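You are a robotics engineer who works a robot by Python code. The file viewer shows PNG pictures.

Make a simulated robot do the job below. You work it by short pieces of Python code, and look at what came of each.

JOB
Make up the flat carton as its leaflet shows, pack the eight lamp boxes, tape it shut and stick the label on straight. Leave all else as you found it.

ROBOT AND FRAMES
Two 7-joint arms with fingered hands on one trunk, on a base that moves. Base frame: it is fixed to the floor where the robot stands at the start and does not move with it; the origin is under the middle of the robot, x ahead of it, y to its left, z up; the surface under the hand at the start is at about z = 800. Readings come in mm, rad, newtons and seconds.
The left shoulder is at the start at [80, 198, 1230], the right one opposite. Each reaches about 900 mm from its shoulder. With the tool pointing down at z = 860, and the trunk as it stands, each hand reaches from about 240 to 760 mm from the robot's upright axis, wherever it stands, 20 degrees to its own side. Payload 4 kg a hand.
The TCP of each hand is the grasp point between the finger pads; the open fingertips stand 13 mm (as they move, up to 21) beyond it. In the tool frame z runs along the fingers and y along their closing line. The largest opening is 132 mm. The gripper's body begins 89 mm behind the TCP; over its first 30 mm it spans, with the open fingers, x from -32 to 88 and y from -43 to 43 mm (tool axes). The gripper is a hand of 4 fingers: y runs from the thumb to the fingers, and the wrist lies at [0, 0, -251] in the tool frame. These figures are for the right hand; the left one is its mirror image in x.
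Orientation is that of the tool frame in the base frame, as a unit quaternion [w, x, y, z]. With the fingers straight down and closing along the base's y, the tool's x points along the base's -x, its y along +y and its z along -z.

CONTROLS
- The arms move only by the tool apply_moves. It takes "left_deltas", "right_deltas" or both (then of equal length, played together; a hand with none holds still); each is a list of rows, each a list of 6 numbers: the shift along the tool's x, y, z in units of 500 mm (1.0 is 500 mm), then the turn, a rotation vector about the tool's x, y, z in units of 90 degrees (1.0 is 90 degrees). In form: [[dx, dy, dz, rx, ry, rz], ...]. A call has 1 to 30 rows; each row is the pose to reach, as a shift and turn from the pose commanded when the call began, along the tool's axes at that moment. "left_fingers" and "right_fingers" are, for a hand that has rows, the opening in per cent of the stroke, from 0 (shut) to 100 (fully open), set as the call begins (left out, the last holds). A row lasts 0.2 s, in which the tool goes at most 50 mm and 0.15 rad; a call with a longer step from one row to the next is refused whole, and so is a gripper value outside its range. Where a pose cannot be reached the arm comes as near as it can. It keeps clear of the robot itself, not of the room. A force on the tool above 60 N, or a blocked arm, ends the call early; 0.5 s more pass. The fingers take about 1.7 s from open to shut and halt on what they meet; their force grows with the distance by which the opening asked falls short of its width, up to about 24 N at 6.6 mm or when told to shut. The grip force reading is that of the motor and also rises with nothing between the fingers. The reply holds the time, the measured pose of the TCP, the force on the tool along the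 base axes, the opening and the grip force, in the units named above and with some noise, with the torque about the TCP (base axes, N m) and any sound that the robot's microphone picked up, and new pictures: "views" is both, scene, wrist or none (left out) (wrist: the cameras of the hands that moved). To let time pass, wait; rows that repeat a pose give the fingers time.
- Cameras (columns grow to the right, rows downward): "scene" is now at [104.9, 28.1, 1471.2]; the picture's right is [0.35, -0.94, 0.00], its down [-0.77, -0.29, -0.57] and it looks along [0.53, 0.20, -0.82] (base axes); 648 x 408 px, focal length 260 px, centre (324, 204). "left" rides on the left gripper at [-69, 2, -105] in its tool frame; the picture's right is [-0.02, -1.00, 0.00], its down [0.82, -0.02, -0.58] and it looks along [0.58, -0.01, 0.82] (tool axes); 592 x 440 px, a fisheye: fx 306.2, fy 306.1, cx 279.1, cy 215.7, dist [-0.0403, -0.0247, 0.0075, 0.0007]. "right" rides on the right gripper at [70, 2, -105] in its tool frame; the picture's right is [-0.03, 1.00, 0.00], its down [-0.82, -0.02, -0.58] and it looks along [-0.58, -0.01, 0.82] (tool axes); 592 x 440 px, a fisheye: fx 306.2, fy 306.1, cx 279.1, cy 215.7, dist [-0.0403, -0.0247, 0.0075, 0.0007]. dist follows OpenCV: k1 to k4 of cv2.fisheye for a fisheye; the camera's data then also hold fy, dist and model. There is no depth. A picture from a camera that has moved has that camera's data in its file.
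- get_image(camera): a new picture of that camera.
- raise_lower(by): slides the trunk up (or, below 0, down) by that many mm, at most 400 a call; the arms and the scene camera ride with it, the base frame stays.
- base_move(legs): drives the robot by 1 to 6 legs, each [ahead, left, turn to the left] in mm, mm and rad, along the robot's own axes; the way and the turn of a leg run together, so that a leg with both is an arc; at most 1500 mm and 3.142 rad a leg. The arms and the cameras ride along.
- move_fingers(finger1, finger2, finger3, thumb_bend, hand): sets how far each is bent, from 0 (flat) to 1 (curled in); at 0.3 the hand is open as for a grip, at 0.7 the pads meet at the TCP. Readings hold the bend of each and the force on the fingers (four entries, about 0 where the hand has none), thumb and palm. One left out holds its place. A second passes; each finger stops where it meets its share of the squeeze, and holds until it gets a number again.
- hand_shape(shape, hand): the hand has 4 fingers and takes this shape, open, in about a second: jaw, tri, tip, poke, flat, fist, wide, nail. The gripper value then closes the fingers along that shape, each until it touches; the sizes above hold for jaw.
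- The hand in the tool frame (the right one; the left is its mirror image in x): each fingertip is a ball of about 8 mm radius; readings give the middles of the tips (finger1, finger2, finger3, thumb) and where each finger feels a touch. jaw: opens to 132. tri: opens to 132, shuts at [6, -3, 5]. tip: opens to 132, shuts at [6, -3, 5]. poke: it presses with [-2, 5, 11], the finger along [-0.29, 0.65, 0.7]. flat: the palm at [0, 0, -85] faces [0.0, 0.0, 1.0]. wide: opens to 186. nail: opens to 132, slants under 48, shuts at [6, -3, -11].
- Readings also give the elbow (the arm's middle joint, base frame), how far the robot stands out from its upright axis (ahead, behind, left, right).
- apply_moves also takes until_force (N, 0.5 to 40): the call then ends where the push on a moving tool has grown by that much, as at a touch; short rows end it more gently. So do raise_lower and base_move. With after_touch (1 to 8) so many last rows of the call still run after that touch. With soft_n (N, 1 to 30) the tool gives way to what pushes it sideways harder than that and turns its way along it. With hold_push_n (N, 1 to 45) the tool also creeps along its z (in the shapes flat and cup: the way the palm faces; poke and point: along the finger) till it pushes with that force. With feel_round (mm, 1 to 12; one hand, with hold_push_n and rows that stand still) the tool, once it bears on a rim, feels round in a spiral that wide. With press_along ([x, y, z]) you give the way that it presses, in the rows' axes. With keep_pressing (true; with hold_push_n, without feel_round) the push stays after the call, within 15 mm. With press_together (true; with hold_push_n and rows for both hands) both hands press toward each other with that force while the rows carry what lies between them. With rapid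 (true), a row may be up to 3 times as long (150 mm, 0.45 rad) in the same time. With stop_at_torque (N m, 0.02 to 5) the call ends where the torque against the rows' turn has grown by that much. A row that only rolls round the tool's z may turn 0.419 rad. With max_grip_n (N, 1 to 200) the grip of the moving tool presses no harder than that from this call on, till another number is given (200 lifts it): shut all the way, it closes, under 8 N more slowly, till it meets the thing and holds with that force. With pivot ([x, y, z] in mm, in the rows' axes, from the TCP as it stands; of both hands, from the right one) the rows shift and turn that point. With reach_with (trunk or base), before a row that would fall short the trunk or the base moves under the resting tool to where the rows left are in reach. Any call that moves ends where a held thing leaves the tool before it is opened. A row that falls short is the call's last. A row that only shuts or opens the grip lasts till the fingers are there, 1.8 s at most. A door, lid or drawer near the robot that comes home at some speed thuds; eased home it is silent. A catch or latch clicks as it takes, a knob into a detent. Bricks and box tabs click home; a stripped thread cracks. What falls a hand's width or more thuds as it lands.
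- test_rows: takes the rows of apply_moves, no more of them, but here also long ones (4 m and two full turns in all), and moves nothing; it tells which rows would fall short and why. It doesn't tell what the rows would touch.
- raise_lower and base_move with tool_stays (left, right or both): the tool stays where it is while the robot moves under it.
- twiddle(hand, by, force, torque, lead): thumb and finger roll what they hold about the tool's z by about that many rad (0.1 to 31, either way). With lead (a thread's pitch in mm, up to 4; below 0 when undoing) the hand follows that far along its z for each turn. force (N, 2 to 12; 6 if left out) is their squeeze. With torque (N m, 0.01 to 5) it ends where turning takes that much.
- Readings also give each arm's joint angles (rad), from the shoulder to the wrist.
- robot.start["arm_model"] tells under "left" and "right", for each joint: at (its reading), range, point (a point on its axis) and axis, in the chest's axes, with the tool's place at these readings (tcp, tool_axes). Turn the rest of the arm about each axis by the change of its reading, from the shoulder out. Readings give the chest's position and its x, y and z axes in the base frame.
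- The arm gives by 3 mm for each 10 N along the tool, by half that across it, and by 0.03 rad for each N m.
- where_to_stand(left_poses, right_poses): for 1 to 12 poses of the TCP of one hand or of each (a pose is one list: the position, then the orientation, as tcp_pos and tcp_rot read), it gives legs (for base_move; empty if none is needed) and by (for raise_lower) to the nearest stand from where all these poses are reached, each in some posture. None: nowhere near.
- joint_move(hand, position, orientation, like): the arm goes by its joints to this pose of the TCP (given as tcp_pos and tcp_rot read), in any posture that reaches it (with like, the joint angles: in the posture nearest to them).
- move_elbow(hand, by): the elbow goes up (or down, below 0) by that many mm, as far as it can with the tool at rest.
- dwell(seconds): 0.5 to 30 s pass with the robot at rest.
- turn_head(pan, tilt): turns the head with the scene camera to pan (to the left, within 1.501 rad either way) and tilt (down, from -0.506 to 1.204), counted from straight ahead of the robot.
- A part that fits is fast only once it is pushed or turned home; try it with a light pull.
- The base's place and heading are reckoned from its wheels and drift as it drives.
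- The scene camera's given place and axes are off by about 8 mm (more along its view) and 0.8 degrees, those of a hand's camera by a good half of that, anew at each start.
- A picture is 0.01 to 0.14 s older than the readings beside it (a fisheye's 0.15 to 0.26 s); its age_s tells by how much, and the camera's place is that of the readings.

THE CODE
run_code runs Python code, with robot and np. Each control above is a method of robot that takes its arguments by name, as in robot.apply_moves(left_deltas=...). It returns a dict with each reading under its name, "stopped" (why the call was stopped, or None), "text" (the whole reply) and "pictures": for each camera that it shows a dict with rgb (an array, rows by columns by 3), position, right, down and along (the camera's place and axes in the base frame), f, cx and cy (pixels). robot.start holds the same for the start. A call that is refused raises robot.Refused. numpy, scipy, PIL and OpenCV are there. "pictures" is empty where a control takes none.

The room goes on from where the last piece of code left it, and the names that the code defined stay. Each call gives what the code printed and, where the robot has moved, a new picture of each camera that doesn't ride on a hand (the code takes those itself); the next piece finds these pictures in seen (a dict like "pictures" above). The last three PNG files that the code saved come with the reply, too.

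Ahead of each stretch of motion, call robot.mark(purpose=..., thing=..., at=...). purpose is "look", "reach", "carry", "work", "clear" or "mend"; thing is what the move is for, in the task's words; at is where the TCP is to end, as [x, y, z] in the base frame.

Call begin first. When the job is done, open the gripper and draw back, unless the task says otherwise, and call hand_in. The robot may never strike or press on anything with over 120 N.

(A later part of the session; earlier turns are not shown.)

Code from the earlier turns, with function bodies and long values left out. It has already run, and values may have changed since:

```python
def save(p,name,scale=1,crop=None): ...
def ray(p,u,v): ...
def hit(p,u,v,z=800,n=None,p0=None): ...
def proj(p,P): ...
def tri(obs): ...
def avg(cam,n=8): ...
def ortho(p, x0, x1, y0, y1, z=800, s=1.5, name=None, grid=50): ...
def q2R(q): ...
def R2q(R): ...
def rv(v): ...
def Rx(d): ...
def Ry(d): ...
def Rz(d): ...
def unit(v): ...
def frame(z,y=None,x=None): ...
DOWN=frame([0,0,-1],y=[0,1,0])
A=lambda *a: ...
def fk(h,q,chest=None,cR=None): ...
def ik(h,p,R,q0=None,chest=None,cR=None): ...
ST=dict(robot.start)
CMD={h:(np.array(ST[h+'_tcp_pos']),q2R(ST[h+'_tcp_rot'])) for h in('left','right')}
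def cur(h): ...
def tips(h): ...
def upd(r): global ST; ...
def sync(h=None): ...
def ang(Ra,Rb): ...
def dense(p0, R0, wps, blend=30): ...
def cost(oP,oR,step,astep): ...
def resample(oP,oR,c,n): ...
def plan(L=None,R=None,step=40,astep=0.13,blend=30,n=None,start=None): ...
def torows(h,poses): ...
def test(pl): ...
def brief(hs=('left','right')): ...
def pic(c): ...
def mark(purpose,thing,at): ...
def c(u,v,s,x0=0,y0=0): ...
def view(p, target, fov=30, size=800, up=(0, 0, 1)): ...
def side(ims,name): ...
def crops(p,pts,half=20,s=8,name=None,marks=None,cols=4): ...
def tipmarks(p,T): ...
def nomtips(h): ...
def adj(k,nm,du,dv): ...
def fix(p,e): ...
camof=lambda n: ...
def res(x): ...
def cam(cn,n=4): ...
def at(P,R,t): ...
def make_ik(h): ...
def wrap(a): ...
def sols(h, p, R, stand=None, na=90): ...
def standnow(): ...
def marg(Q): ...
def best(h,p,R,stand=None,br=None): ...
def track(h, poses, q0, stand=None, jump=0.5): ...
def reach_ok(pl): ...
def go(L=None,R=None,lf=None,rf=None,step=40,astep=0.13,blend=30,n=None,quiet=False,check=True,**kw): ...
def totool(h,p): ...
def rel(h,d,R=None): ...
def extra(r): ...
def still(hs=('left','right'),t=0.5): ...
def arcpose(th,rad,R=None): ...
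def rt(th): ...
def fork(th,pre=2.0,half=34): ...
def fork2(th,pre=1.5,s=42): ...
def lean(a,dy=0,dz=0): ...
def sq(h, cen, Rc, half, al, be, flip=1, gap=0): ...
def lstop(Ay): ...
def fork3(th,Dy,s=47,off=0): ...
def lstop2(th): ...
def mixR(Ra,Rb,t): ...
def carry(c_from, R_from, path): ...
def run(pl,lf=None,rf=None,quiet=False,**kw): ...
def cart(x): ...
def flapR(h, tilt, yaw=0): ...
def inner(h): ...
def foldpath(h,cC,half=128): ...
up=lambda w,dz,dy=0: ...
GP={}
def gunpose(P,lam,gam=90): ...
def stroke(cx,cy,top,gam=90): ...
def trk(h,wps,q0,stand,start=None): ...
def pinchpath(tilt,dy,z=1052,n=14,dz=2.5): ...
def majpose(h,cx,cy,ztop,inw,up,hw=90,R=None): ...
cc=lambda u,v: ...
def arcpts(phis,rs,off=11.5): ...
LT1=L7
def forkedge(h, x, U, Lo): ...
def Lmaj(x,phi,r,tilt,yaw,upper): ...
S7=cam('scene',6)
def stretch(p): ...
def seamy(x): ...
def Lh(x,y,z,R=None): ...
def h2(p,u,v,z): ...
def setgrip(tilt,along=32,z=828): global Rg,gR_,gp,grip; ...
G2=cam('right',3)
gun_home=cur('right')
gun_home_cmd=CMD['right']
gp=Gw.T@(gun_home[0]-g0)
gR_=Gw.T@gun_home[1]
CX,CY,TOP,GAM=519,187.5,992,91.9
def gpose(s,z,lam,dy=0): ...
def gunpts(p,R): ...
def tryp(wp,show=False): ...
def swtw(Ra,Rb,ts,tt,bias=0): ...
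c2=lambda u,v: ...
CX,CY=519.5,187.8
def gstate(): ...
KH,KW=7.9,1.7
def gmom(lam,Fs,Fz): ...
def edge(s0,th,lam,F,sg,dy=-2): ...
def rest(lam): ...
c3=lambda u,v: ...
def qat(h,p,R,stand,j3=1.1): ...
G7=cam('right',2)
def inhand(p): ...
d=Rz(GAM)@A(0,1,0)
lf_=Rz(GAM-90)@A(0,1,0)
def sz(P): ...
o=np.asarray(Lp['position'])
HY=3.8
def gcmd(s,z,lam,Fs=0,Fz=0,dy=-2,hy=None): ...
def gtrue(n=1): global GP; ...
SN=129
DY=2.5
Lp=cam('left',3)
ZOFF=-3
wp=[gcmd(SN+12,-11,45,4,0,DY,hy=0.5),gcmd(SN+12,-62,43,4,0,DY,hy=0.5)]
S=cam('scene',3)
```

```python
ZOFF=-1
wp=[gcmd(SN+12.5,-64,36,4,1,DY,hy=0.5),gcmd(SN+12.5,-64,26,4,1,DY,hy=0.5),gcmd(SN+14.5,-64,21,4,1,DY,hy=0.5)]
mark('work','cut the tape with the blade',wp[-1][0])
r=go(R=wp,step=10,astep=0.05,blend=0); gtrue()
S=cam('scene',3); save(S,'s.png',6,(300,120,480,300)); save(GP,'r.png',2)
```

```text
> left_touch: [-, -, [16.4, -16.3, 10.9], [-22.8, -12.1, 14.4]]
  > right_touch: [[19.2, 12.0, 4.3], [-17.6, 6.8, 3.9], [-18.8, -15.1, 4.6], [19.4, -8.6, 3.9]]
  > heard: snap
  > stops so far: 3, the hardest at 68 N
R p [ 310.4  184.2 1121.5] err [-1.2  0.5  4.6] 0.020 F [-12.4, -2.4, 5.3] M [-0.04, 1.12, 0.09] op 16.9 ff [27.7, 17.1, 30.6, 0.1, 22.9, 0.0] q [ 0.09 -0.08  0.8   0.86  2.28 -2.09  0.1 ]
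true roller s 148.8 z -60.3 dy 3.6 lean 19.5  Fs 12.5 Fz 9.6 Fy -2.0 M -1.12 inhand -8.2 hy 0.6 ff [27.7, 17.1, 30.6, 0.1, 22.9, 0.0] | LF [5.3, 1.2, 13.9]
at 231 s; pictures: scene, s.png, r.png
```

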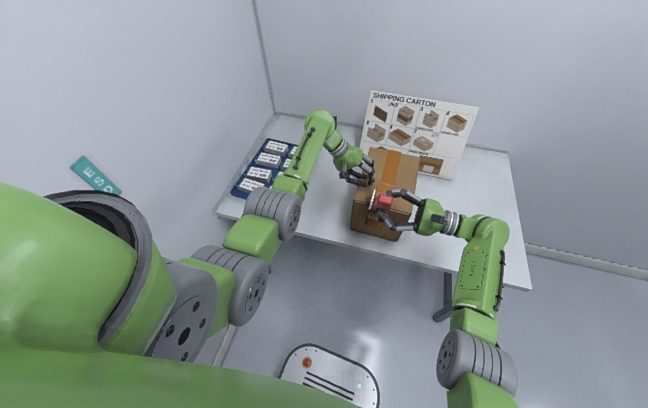

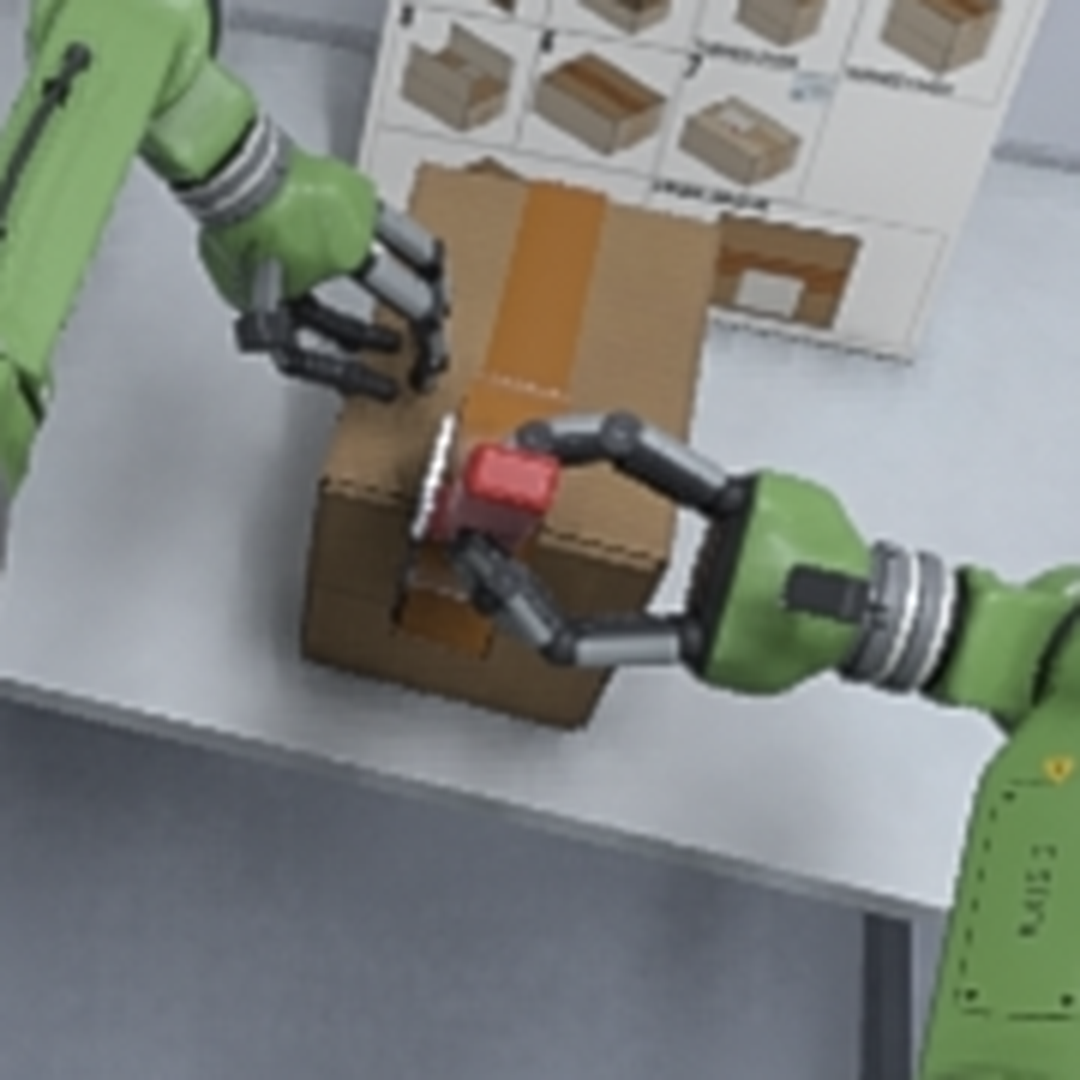

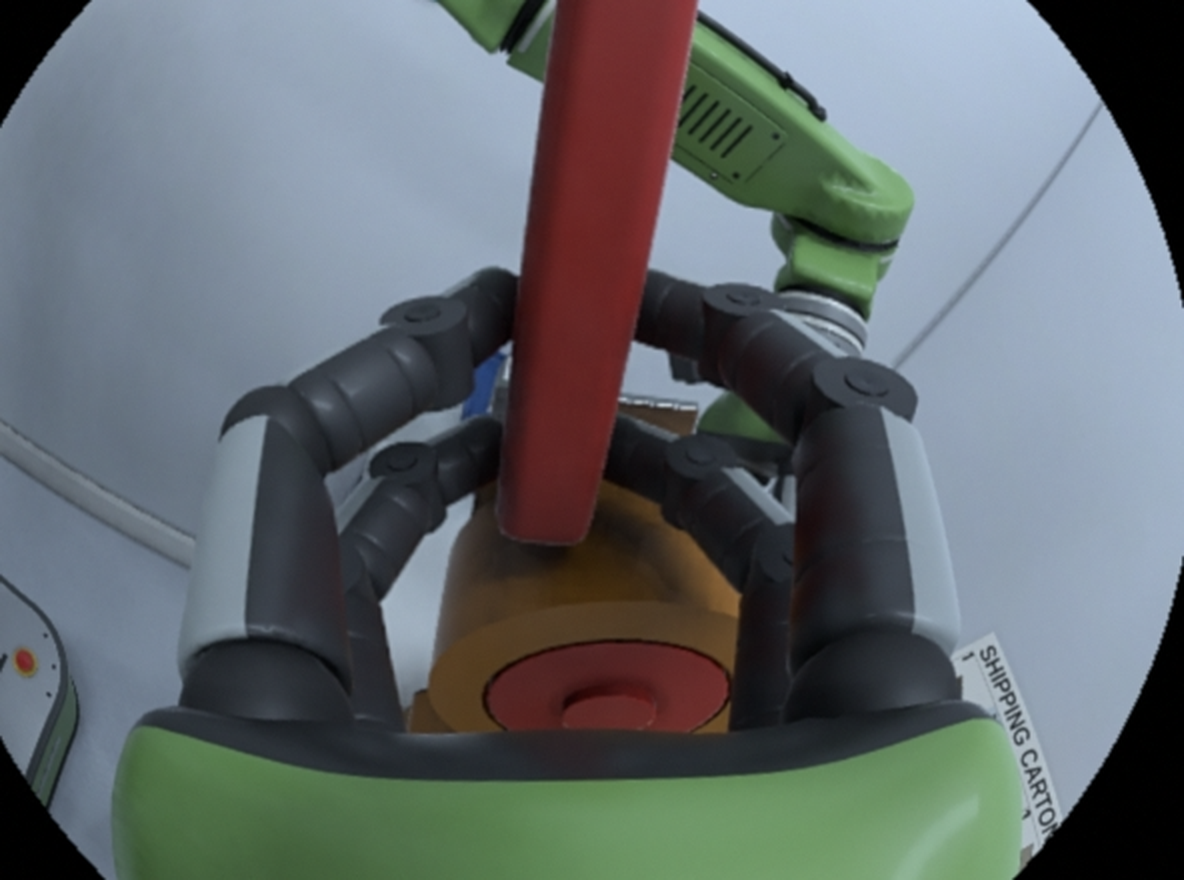

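```python
pa=gcmd(SN+30,-58,24,0,0,DY,hy=0); pb=gcmd(SN+55,-20,15,0,0,-70,hy=0)
mark('clear','tape gun off the carton',pb[0])
r=go(R=[pa,pb],step=25,astep=0.08,blend=15); gtrue()
S=cam('scene',5); save(S,'s.png',8,(330,135,440,265)); save(GP,'r.png',2)
```

```text
> left_touch: [-, -, [16.0, -16.3, 9.8], [-20.6, -11.1, 14.3]]
  > right_touch: [[19.5, 12.4, 4.9], [-17.6, 10.4, 5.2], [-18.8, -12.2, 5.1], [18.0, -10.6, 5.4]]
  > stops so far: 3, the hardest at 68 N
R p [ 291.9  109.1 1165.7] err [-0.8 -1.4 -1.2] 0.010 F [-0.6, -1.1, -4.0] M [-0.01, 0.2, 0.01] op 16.8 ff [23.1, 22.2, 22.6, 0.0, 23.9, 0.0] q [ 0.27 -0.18  0.97  0.9   2.5  -2.38  0.58]
true roller s 189.1 z -21.2 dy -70.7 lean 13.7  Fs 0.6 Fz 0.3 Fy -1.1 M -0.20 inhand -3.3 hy -1.7 ff [23.1, 22.2, 22.6, 0.0, 23.9, 0.0] | LF [0.9, -0.1, 15.1]
at 234 s; pictures: scene, s.png, r.png
```

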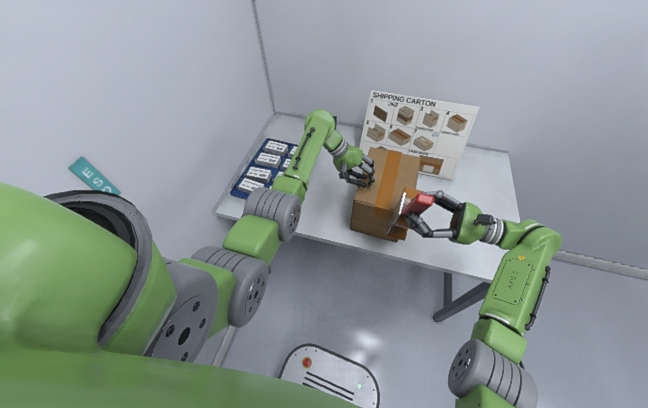

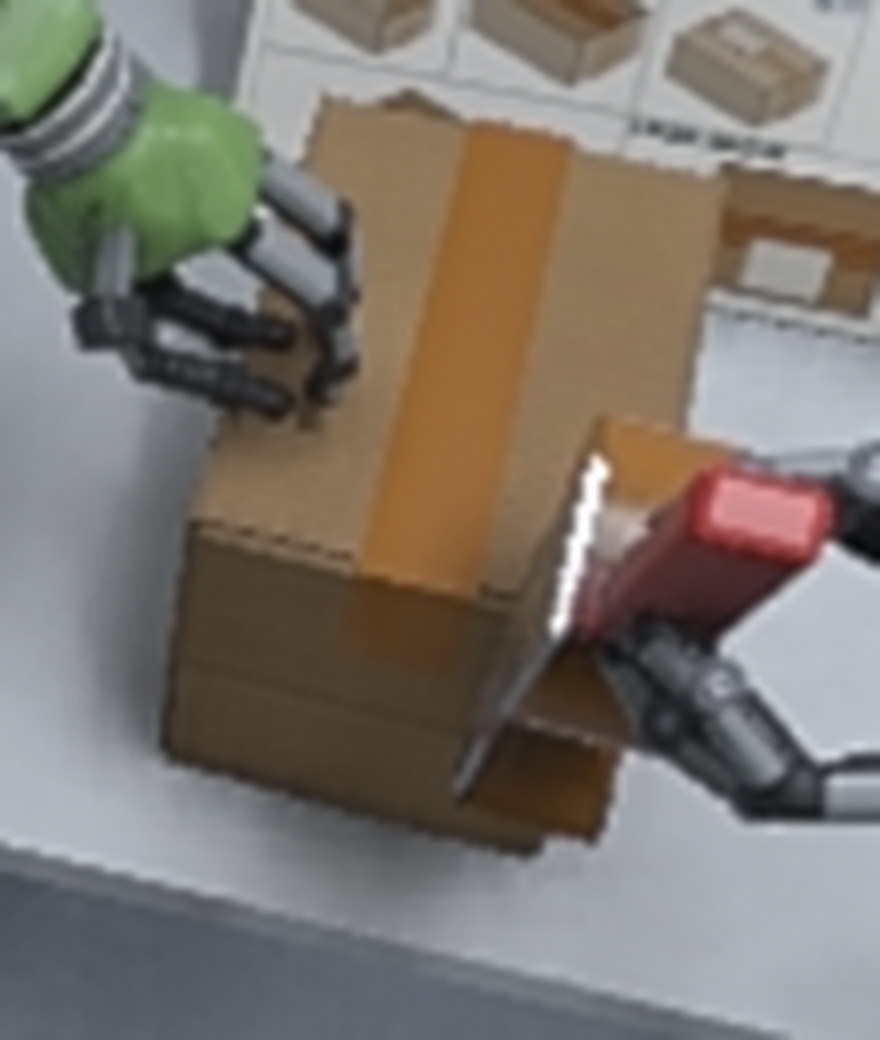

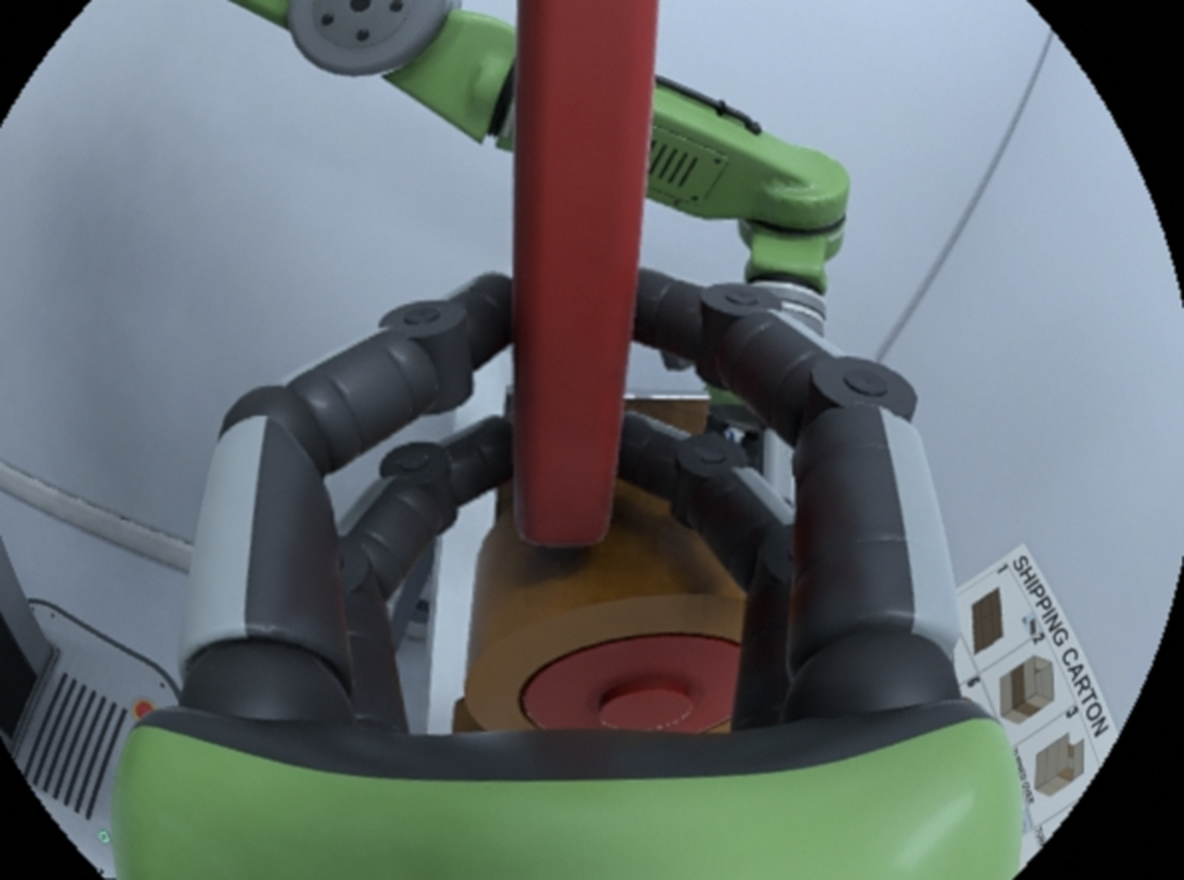

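```python
T=A(550,670,845)
for k in [k for k,v in globals().items() if isinstance(v,dict) and 'rgb' in v and 'position' in v]:
    p=globals()[k]; d=T-np.asarray(p['position']); uv=proj(p,T)
    if unit(d)@p['along']>0.5 and 0<uv[0]<p['rgb'].shape[1] and 0<uv[1]<p['rgb'].shape[0]: print(k,np.round(p['position']),round(np.linalg.norm(d)),uv.round(),'raw' in p)
save(LT1,'l.png',2)
ortho(LT1,360,780,500,830,z=848,s=2.5,name='o1.png',grid=20)
ortho(S7,360,940,470,830,z=848,s=2,name='o2.png',grid=20)
```

```text
S0 [ 105.   28. 1471.] 1001 [192. 154.] False
S1 [ 105.   28. 1639.] 1114 [210. 185.] False
S2 [ 107.   29. 1638.] 1112 [210. 185.] False
R3 [ 522.  -62. 1066.] 765 [534.  61.] True
S3 [  99.   23. 1645.] 1123 [211. 183.] True
R4 [ 402. -328. 1068.] 1033 [501. 106.] True
S4 [  98.   22. 1648.] 1126 [211. 184.] True
R5 [ 470. -161. 1068.] 864 [491.  86.] True
S5 [ 166.  191. 1647.] 1010 [239. 210.] True
R6 [ 463. -152.  932.] 831 [487.  91.] True
R7 [ 455.   78. 1090.] 648 [507. 109.] True
S7 [ 164.  191. 1680.] 1037 [241. 215.] True
Sa [ 165.  192. 1643.] 1007 [239. 209.] True
S0c [  96.   23. 1477.] 1012 [194. 152.] False
GP [ 267.   -4. 1229.] 826 [326. 214.] True
S [ -93.  190. 1670.] 1151 [272. 166.] True
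Rp [ 454.   79. 1089.] 647 [507. 110.] True
LT1 [ 524.  297. 1203.] 518 [258. 272.] True
G4 [ 713.   81. 1301.] 762 [226. 225.] True
G5 [ 694.   80. 1200.] 704 [227. 190.] True
G6 [ 707.   79. 1198.] 706 [238. 193.] True
G7 [ 212.   67. 1180.] 768 [266. 236.] True
at 234 s; pictures: l.png, o1.png, o2.png
```

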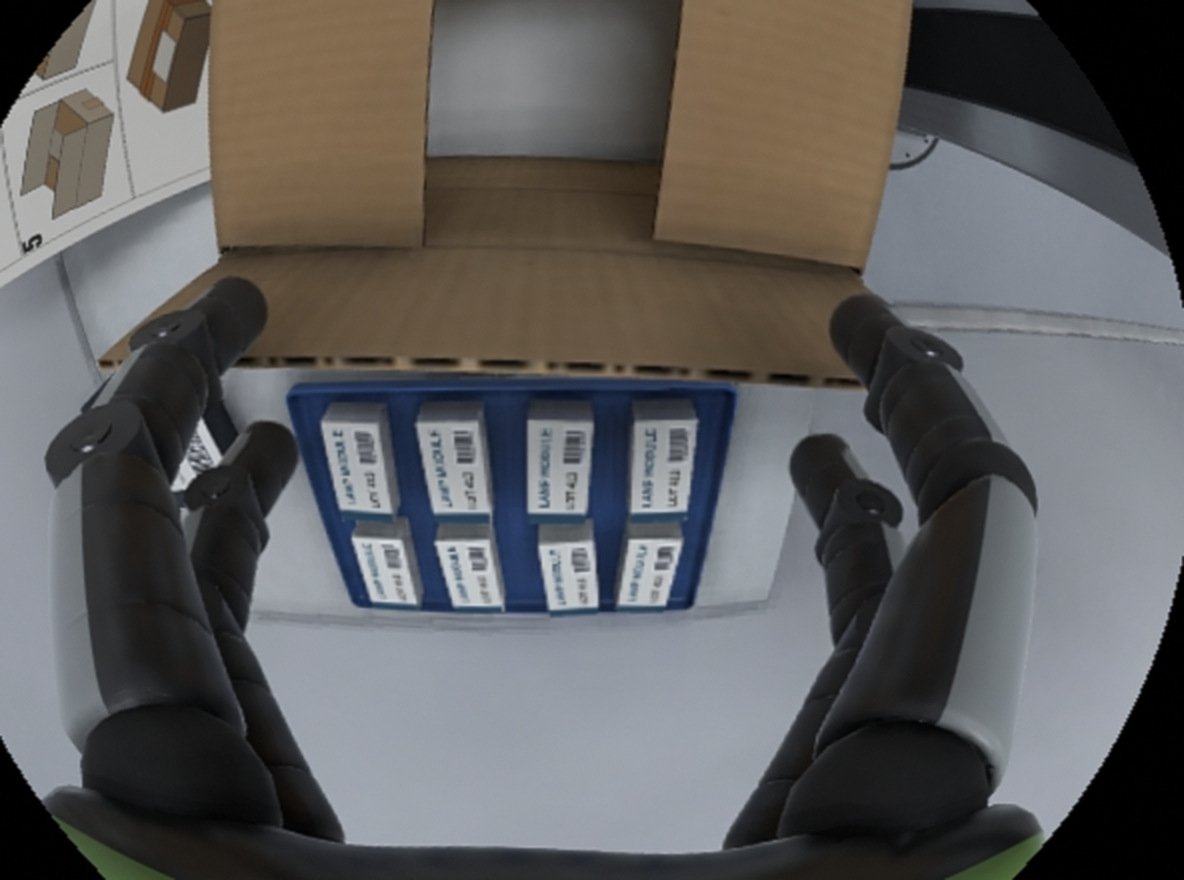

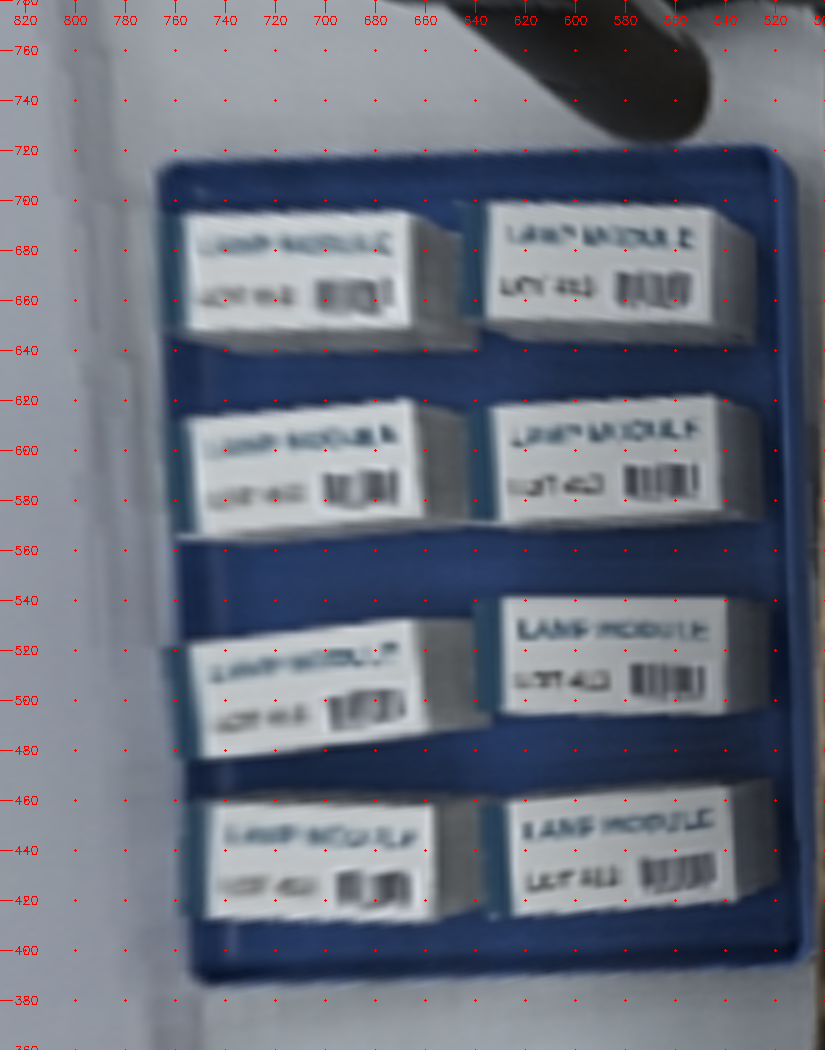

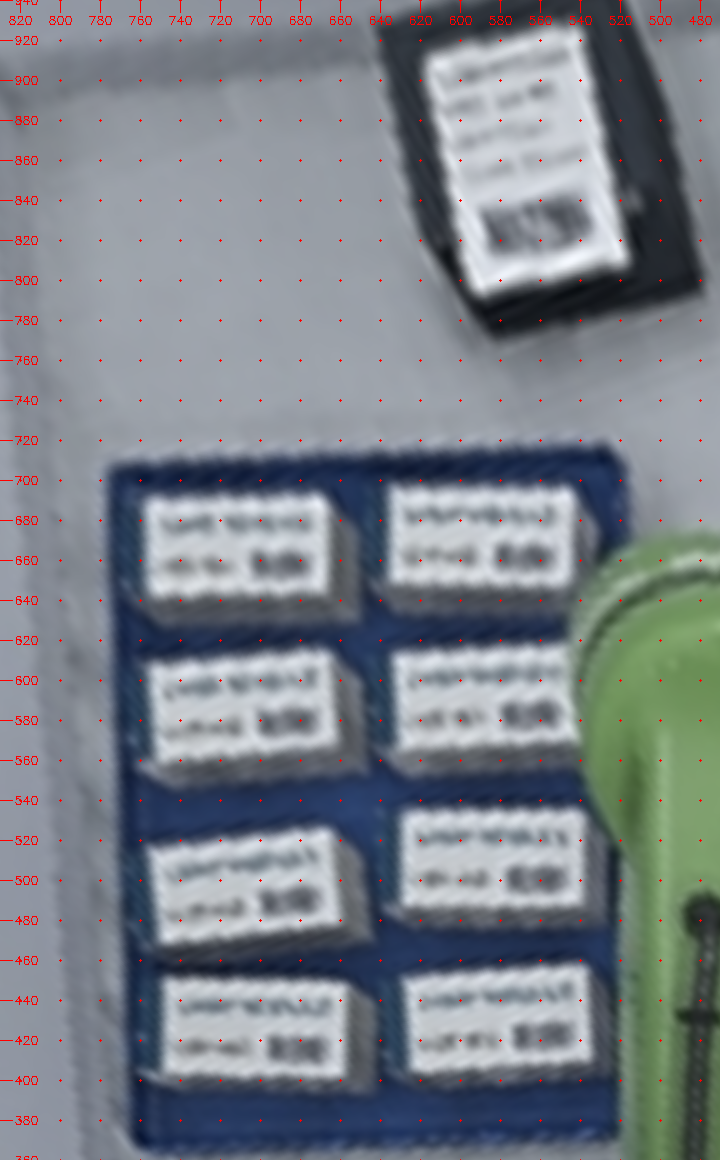

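```python
def mg(h,p,R,st,j2min=-0.75):
    Q=sols(h,p,R,st,na=50)
    if len(Q)==0: return -9,None
    Q=Q[Q[:,5]<0]; m=np.minimum(marg(Q),Q[:,1]-j2min); i=m.argmax(); return float(m[i]),Q[i]
RA=Rz(180)@DOWN; RB=DOWN   # left camera near / far
def flipposes(cx,cy,al=10):
    out={'left':[],'right':[]}
    for th,zc in[(0,925),(45,1000),(90,1000),(135,1000),(180,868)]:
        for h,sg in(('left',1),('right',-1)):
            a=np.radians(al); z=A(0,-sg*np.cos(a),np.sin(a)); R=Ry(th)@frame(z,x=A(sg,0,0))
            out[h].append((A(cx,cy+sg*103,zc),R))
    return out
def packposes(cx,cy):
    P=[]
    for x,y in[(425,590),(415,710),(675,600),(670,720)]:
        for R in(RA,RB): P.append((A(x,y,827),R))
    for dx,R in[(-81,RB),(-27,RB),(27,RA),(81,RA)]:
        P+= [(A(cx+dx,cy,827),R),(A(cx+dx,cy,1025),R)]
    P+=[(A(cx,cy+200,1025),RA),(A(cx,cy+200,1025),RB)]
    return P
res=[]
for cy in(190,240,290):
  for sx in(0,50,100):
    for sy in(cy-10,cy+50,cy+110):
      for sz_ in(1220,1280,1340,1400):
        st=(sx,sy,0,sz_)
        mp=min(mg('left',p,R,st)[0] for p,R in packposes(520,cy))
        fp=flipposes(520,cy); mf=min(mg(h,p,R,st)[0] for h in fp for p,R in fp[h])
        mgun=mg('right',*gun_home,st)[0]
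        res.append((cy,sx,sy,sz_,round(mp,2),round(mf,2),round(mgun,2)))
res=np.array(res); np.set_printoptions(suppress=True,linewidth=150)
print(res[np.argsort(-res[:,4])[:12]]); print(res[np.argsort(-np.minimum(res[:,5],res[:,6]))[:12]]); print(res[np.argsort(-res[:,4:].min(1))[:8]])
```

```text
[[ 290.    100.    340.   1400.      0.05   -9.     -9.  ]
 [ 240.    100.    290.   1400.      0.05   -9.     -9.  ]
 [ 190.    100.    300.   1400.      0.03   -9.     -9.  ]
 [ 290.    100.    400.   1400.      0.03   -9.     -9.  ]
 [ 240.    100.    350.   1400.      0.03   -9.     -9.  ]
 [ 240.     50.    290.   1340.      0.02    0.03   -9.  ]
 [ 290.    100.    280.   1400.      0.02    0.18   -9.  ]
 [ 290.     50.    340.   1340.      0.02    0.03   -9.  ]
 [ 190.     50.    300.   1340.     -0.07   -9.     -9.  ]
 [ 290.     50.    400.   1340.     -0.07   -9.     -9.  ]
 [ 240.     50.    350.   1340.     -0.07   -9.     -9.  ]
 [ 290.      0.    400.   1280.     -0.09   -9.     -9.  ]]
[[ 190.      0.    180.   1280.     -9.      0.22    0.43]
 [ 190.     50.    180.   1340.     -9.      0.2     0.56]
 [ 240.     50.    230.   1340.     -9.      0.2     0.44]
 [ 190.      0.    180.   1220.     -9.      0.18    0.59]
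 [ 240.      0.    230.   1220.     -9.      0.18    0.38]
 [ 240.    100.    230.   1400.     -9.      0.18    0.55]
 [ 190.    100.    180.   1400.     -9.      0.18    0.65]
 [ 190.     50.    180.   1280.     -9.      0.16    0.74]
 [ 240.     50.    230.   1280.     -9.      0.16    0.65]
 [ 290.     50.    280.   1280.     -0.28    0.16    0.44]
 [ 240.     50.    230.   1220.     -0.28    0.11    0.63]
 [ 190.     50.    180.   1220.     -9.      0.11    0.53]]
[[ 190.    100.    240.   1340.     -0.13   -0.16    0.71]
 [ 240.    100.    290.   1340.     -0.13   -0.16    0.44]
 [ 290.    100.    280.   1340.     -0.17    0.09    0.61]
 [ 240.    100.    230.   1340.     -0.17    0.09    0.68]
 [ 190.     50.    240.   1280.     -0.28   -0.05    0.54]
 [ 190.     50.    300.   1220.     -0.28   -0.28    0.49]
 [ 190.    100.    240.   1220.     -0.28   -0.27    0.51]
 [ 190.    100.    240.   1280.     -0.28   -0.28    0.67]]
at 234 s; pictures: none, as the robot has not moved
```

```python
def show(h,poses,st,j2min=-0.75):
    for p,R in poses:
        m,q=mg(h,p,R,st,j2min); print(np.round(p),R[:,0].round(1),round(m,2),None if q is None else q.round(2))
for st,cy in[((50,300,0,1340),240),((100,330,0,1400),280)]:
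    print(st); show('left',packposes(520,cy),st)
fp=flipposes(520,240)
for h in fp: show(h,fp[h],(50,230,0,1340))
```

```text
(50, 300, 0, 1340)
[425. 590. 827.] [ 1. -0.  0.] 0.38 [ 0.3  -0.16  0.18  1.91  0.97 -2.49 -0.9 ]
[425. 590. 827.] [-1.  0.  0.] 0.38 [ 0.3  -0.16  0.18  1.91  0.97 -2.49  2.24]
[415. 710. 827.] [ 1. -0.  0.] 0.51 [ 0.64 -0.2   0.52  1.54  0.88 -2.36 -1.33]
[415. 710. 827.] [-1.  0.  0.] 0.51 [ 0.64 -0.2   0.52  1.54  0.88 -2.36  1.81]
[675. 600. 827.] [ 1. -0.  0.] 0.57 [ 0.19  0.62  0.29  0.6   0.58 -1.84 -1.18]
[675. 600. 827.] [-1.  0.  0.] 0.57 [ 0.19  0.62  0.29  0.6   0.58 -1.84  1.97]
[670. 720. 827.] [ 1. -0.  0.] 0.42 [ 0.39  0.95 -0.02  0.45  0.5  -1.66 -1.46]
[670. 720. 827.] [-1.  0.  0.] 0.42 [ 0.39  0.95 -0.02  0.45  0.5  -1.66  1.68]
[439. 240. 827.] [-1.  0.  0.] 0.16 [-0.69 -0.38  1.42  0.48  0.58 -1.84  2.84]
[ 439.  240. 1025.] [-1.  0.  0.] 0.02 [-0.69 -0.33  1.6   0.79  1.28 -2.85 -2.74]
[493. 240. 827.] [-1.  0.  0.] 0.24 [-0.62 -0.13  1.24  0.42  0.58 -1.84  2.77]
[ 493.  240. 1025.] [-1.  0.  0.] 0.02 [-0.62 -0.07  1.39  0.74  1.28 -2.85 -2.82]
[547. 240. 827.] [ 1. -0.  0.] 0.79 [-0.55  0.22  0.61  0.83  0.68 -2.03 -0.34]
[ 547.  240. 1025.] [ 1. -0.  0.] 0.26 [-0.55  0.14  1.4   0.38  0.97 -2.49 -0.05]
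[601. 240. 827.] [ 1. -0.  0.] 0.71 [-0.5   0.52  0.33  0.74  0.63 -1.93 -0.45]
[ 601.  240. 1025.] [ 1. -0.  0.] 0.38 [-0.5   0.42  1.05  0.46  0.97 -2.49 -0.1 ]
[ 520.  440. 1025.] [ 1. -0.  0.] 0.02 [-0.15 -0.38  1.63  0.8   1.28 -2.85 -0.14]
[ 520.  440. 1025.] [-1.  0.  0.] 0.0 [-0.15 -0.38  1.63  0.8   1.28 -2.85  3.  ]
(100, 330, 0, 1400)
[425. 590. 827.] [ 1. -0.  0.] 0.44 [ 0.25 -0.31  0.09  1.94  0.74 -2.13 -1.08]
[425. 590. 827.] [-1.  0.  0.] 0.44 [ 0.25 -0.31  0.09  1.94  0.74 -2.13  2.06]
[415. 710. 827.] [ 1. -0.  0.] 0.51 [ 0.66 -0.24  0.22  1.74  0.74 -2.13 -1.49]
[415. 710. 827.] [-1.  0.  0.] 0.51 [ 0.66 -0.24  0.22  1.74  0.74 -2.13  1.65]
[675. 600. 827.] [ 1. -0.  0.] 0.62 [ 0.14  0.35  0.44  0.66  0.54 -1.75 -1.18]
[675. 600. 827.] [-1.  0.  0.] 0.62 [ 0.14  0.35  0.44  0.66  0.54 -1.75  1.96]
[670. 720. 827.] [ 1. -0.  0.] 0.51 [ 0.37  0.54  0.3   0.54  0.5  -1.66 -1.45]
[670. 720. 827.] [-1.  0.  0.] 0.51 [ 0.37  0.54  0.3   0.54  0.5  -1.66  1.7 ]
[439. 280. 827.] [-1.  0.  0.] 0.17 [-0.76 -0.52  1.37  0.54  0.5  -1.66  2.83]
[ 439.  280. 1025.] [-1.  0.  0.] 0.14 [-0.76 -0.56  1.48  1.07  1.1  -2.64 -2.86]
[493. 280. 827.] [-1.  0.  0.] 0.27 [-0.67 -0.3   1.25  0.44  0.5  -1.66  2.74]
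[ 493.  280. 1025.] [-1.  0.  0.] 0.05 [-0.67 -0.34  1.36  0.97  1.1  -2.64 -2.95]
[547. 280. 827.] [ 1. -0.  0.] 0.86 [-0.59  0.11  0.44  1.03  0.63 -1.93 -0.35]
[ 547.  280. 1025.] [ 1. -0.  0.] 0.32 [-0.59 -0.14  1.33  0.73  0.97 -2.49 -0.01]
[601. 280. 827.] [ 1. -0.  0.] 0.76 [-0.53  0.34  0.31  0.87  0.58 -1.84 -0.46]
[ 601.  280. 1025.] [ 1. -0.  0.] 0.43 [-0.53  0.09  1.22  0.54  0.88 -2.36 -0.16]
[ 520.  480. 1025.] [ 1. -0.  0.] 0.11 [-0.14 -0.64  1.51  1.12  1.1  -2.64 -0.34]
[ 520.  480. 1025.] [-1.  0.  0.] 0.11 [-0.14 -0.64  1.51  1.12  1.1  -2.64  2.8 ]
[520. 343. 925.] [1. 0. 0.] 0.2 [ 0.39  0.3   0.33  0.42  2.64 -2.66 -0.96]
[ 520.  343. 1000.] [ 0.7  0.  -0.7] 0.32 [ 0.42 -0.2   0.98  0.54  2.54 -2.42 -0.08]
[ 520.  343. 1000.] [ 0.  0. -1.] 0.46 [ 0.44 -0.29  0.98  0.76  2.39 -2.31  0.73]
[ 520.  343. 1000.] [-0.7  0.  -0.7] 0.48 [ 0.42 -0.23  0.86  0.95  2.34 -2.38  1.65]
[520. 343. 868.] [-1.  0. -0.] 0.5 [ 0.39  0.16  0.48  0.54  2.13 -2.36  1.98]
[520. 137. 925.] [-1.  0.  0.] 0.28 [ 0.35  0.24  0.41  0.39  2.59 -2.57 -1.03]
[ 520.  137. 1000.] [-0.7  0.   0.7] 0.37 [ 0.38 -0.24  1.01  0.55  2.5  -2.34 -0.14]
[ 520.  137. 1000.] [-0.  0.  1.] 0.49 [ 0.39 -0.15  0.53  1.2   2.37 -2.24  0.81]
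[ 520.  137. 1000.] [0.7 0.  0.7] 0.55 [ 0.38 -0.17  0.65  1.18  2.31 -2.31  1.68]
[520. 137. 868.] [1. 0. 0.] 0.53 [ 0.35  0.17  0.31  0.77  2.14 -2.33  2.04]
at 234 s; pictures: none, as the robot has not moved
```

```python
def packposes(cx,cy):
    P=[(A(x,y,827),RA) for x,y in[(425,590),(415,710),(675,600),(670,720)]]
    P+=[(A(cx+dx,cy,827),RA) for dx in(-38,80)]+[(A(cx+dx,cy,1025),Ry(-10)@RA) for dx in(25,70)]
    P+=[(A(cx+50,cy+170,1025),Ry(-15)@RA)]
    return P
res=[]
for cy in(190,240,290):
  for sx in(0,50,100):
    for sy in(cy-10,cy+30,cy+70,cy+110):
      for sz_ in(1280,1320,1360,1400):
        st=(sx,sy,0,sz_)
        mp=min(mg('left',p,R,st)[0] for p,R in packposes(520,cy))
        fp=flipposes(520,cy); mf=min(mg(h,p,R,st)[0] for h in fp for p,R in fp[h])
        mgun=mg('right',*gun_home,st)[0]
        res.append((cy,sx,sy,sz_,round(mp,2),round(mf,2),round(mgun,2)))
res=np.array(res)
print(res[np.argsort(-res[:,4])[:12]]); print(res[np.argsort(-res[:,4:].min(1))[:10]])
```

```text
[[ 290.     50.    400.   1360.      0.41   -9.     -9.  ]
 [ 240.     50.    350.   1360.      0.41   -9.     -9.  ]
 [ 190.    100.    300.   1400.      0.39   -9.     -9.  ]
 [ 240.    100.    350.   1400.      0.39   -9.     -9.  ]
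 [ 290.    100.    400.   1400.      0.39   -9.     -9.  ]
 [ 290.     50.    360.   1360.      0.37   -9.     -9.  ]
 [ 290.    100.    280.   1400.      0.36    0.18   -9.  ]
 [ 290.     50.    320.   1360.      0.35    0.17   -9.  ]
 [ 290.    100.    320.   1400.      0.35   -9.     -9.  ]
 [ 290.    100.    360.   1400.      0.34   -9.     -9.  ]
 [ 240.    100.    310.   1400.      0.34   -9.     -9.  ]
 [ 190.    100.    260.   1400.      0.34   -9.      0.45]]
[[ 240.    100.    230.   1360.      0.22    0.11    0.62]
 [ 290.    100.    280.   1360.      0.22    0.11    0.51]
 [ 240.     50.    270.   1320.      0.21    0.1     0.24]
 [ 290.     50.    280.   1280.      0.09    0.16    0.44]
 [ 240.     50.    270.   1280.      0.08    0.09    0.38]
 [ 190.    100.    180.   1320.      0.08    0.07    0.74]
 [ 290.    100.    280.   1320.      0.08    0.07    0.66]
 [ 240.    100.    230.   1320.      0.08    0.07    0.74]
 [ 240.    100.    270.   1360.      0.24   -0.01    0.53]
 [ 190.    100.    220.   1360.      0.24   -0.01    0.6 ]]
at 234 s; pictures: none, as the robot has not moved
```

```python
def flipR(h,th,al=8):
    sg=1 if h=='left' else -1; a=np.radians(al)
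    return Ry(th)@frame(A(0,-sg*np.cos(a),np.sin(a)),x=A(sg,0,0))
p0,R0=CMD['right']; Rh=gun_home_cmd[1]
pe=A(640-230-30,-243-30+15,1060)
wr=[(A(310,10,1170),swtw(Rh,R0,0.9,0.9,15)),(A(335,-120,1130),swtw(Rh,R0,0.5,0.5,22)),(pe,swtw(Rh,R0,0.0,0.0,0))]
pl_,Rl_=CMD['left']
wl=[(pl_+A(0,8,25),Rl_),(A(420,335,1060),mixR(Rl_,flipR('left',0),0.4)),(A(295,335,1070),mixR(Rl_,flipR('left',0),0.8))]
pl=plan(L=wl,R=wr,step=35,astep=0.12,blend=40)
for h in pl:
    m,path=track(h,pl[h],np.array(ST[h+'_joint angles']),standnow()); print(h,len(pl[h]),m); print(path[::3] if m>-5 else path)
for p,R in pl['right'][::2]: g=gunpts(p,R); print(p.round(),g['rollerL'].round(),g['roll'].round())
print(test(pl))
```

```text
left 20 0.19
[[ 0.08  0.59  0.3   0.83  1.29 -1.95 -0.74]
 [ 0.16  0.5   0.45  0.77  1.46 -2.04 -0.76]
 [ 0.26  0.51  0.33  0.87  1.68 -2.16 -0.75]
 [ 0.34  0.46  0.4   0.8   1.87 -2.26 -0.76]
 [ 0.4   0.32  0.66  0.57  2.02 -2.33 -0.82]
 [ 0.45  0.18  0.76  0.55  2.23 -2.46 -0.77]
 [ 0.49  0.05  0.92  0.4   2.43 -2.61 -0.74]]
right 20 0.22
[[ 0.35 -0.27  1.22  0.71  2.43 -2.38  0.5 ]
 [ 0.54 -0.23  1.29  0.71  2.3  -2.49  0.42]
 [ 0.58 -0.11  1.37  0.57  2.1  -2.59  0.21]
 [ 0.58  0.03  1.41  0.39  1.79 -2.56 -0.16]
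 [ 0.54  0.24  1.24  0.34  1.6  -2.62 -0.46]
 [ 0.49  0.37  1.09  0.37  1.31 -2.55 -0.84]
 [ 0.45  0.4   0.99  0.43  0.96 -2.38 -1.29]]
[ 299.   76. 1168.] [358.  90. 976.] [ 362.   68. 1098.]
[ 310.    9. 1167.] [387. -15. 982.] [ 378.  -17. 1106.]
[ 319.  -36. 1156.] [414. -97. 989.] [ 392.  -73. 1108.]
[ 326.  -75. 1144.] [ 439. -165. 1003.] [ 405. -117. 1112.]
[ 334. -113. 1131.] [ 465. -219. 1021.] [ 418. -153. 1115.]
[ 343. -144. 1118.] [ 495. -245. 1034.] [ 433. -173. 1112.]
[ 351. -169. 1105.] [ 522. -252. 1039.] [ 445. -182. 1105.]
[ 359. -195. 1092.] [ 545. -253. 1042.] [ 454. -189. 1096.]
[ 368. -220. 1079.] [ 563. -249. 1041.] [ 459. -197. 1083.]
[ 376. -245. 1066.] [ 574. -242. 1035.] [ 462. -205. 1068.]
every row is in reach
at 234 s; pictures: scene
```

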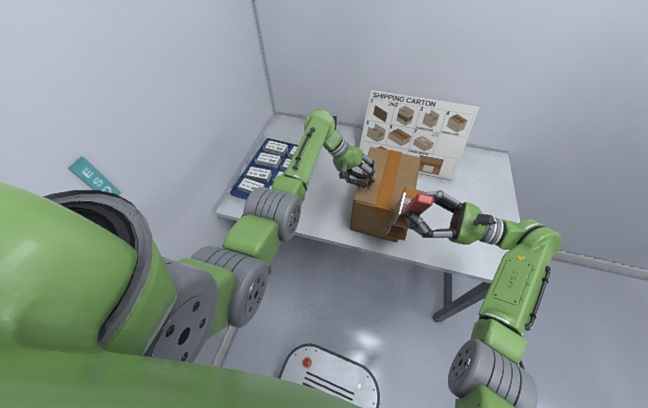

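```python
wr[0]=(A(300,10,1172),wr[0][1])
wl=[(pl_+A(0,8,25),Rl_),(A(420,300,1060),mixR(Rl_,flipR('left',0),0.4)),(A(295,305,1065),mixR(Rl_,flipR('left',0),0.8))]
mark('carry','tape gun back to its place',gun_home_cmd[0])
r=go(L=wl,R=wr,lf=10,step=35,astep=0.12,blend=40)
if not r.get('short'):
    r=upd(robot.base_move(legs=[[230,30,0]])); print(r['stopped'],r['robot x, y, heading'])
    r=upd(robot.raise_lower(by=-115)); print(r['stopped'],r['chest position']); sync(); brief()
S=cam('scene',4); save(S,'s.png',2); GP=cam('right',2); GP['tcp']=cur('right'); print(inhand(GP)); save(GP,'r.png',2); Lp=cam('left',2); save(Lp,'l.png',2)
```

```text
> right_touch: [[19.1, 12.3, 3.9], [-18.0, 11.3, 5.3], [-18.8, -11.1, 4.6], [17.9, -9.9, 4.7]]
  > stops so far: 3, the hardest at 68 N
L p [ 294.6  303.9 1065.8] err [-0.4 -1.1  0.8] 0.006 F [-0.4, 0.0, -0.1] M [0.01, 0.02, -0.05] op 12.7 ff [0.0, 0.1, 0.1, 0.1, 0.0, 0.0] q [ 0.45 -0.06  0.91  0.55  2.45 -2.56 -0.75]
R p [ 380.3 -257.8 1059.7] err [ 0.3  0.2 -0.3] 0.005 F [0.1, 0.3, -4.3] M [-0.19, 0.3, 0.01] op 17.4 ff [23.1, 22.2, 20.2, 0.0, 24.7, 0.0] q [ 0.44  0.58  0.32  1.12  1.18 -2.74 -1.1 ]
None [37.4, 198.9, -0.005]
None [40.0, 199.3, 1314.4]
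L p [520.  335.1 951.8] err [0. 0. 0.] 0.000 F [0.2, -0.8, 0.0] M [-0.02, -0.01, -0.02] op 12.7 ff [0.0, 0.1, 0.0, 0.0, 0.0, 0.1] q [ 0.45 -0.05  0.89  0.56  2.45 -2.56 -0.75]
R p [ 603.3 -227.4  945.8] err [0. 0. 0.] 0.000 F [0.1, 0.0, -4.0] M [-0.19, 0.31, -0.03] op 17.0 ff [21.9, 22.3, 21.6, 0.1, 22.4, 0.0] q [ 0.44  0.58  0.32  1.12  1.18 -2.73 -1.1 ]
(2.31, 1.06)
at 243 s; pictures: scene, s.png, r.png, l.png
```

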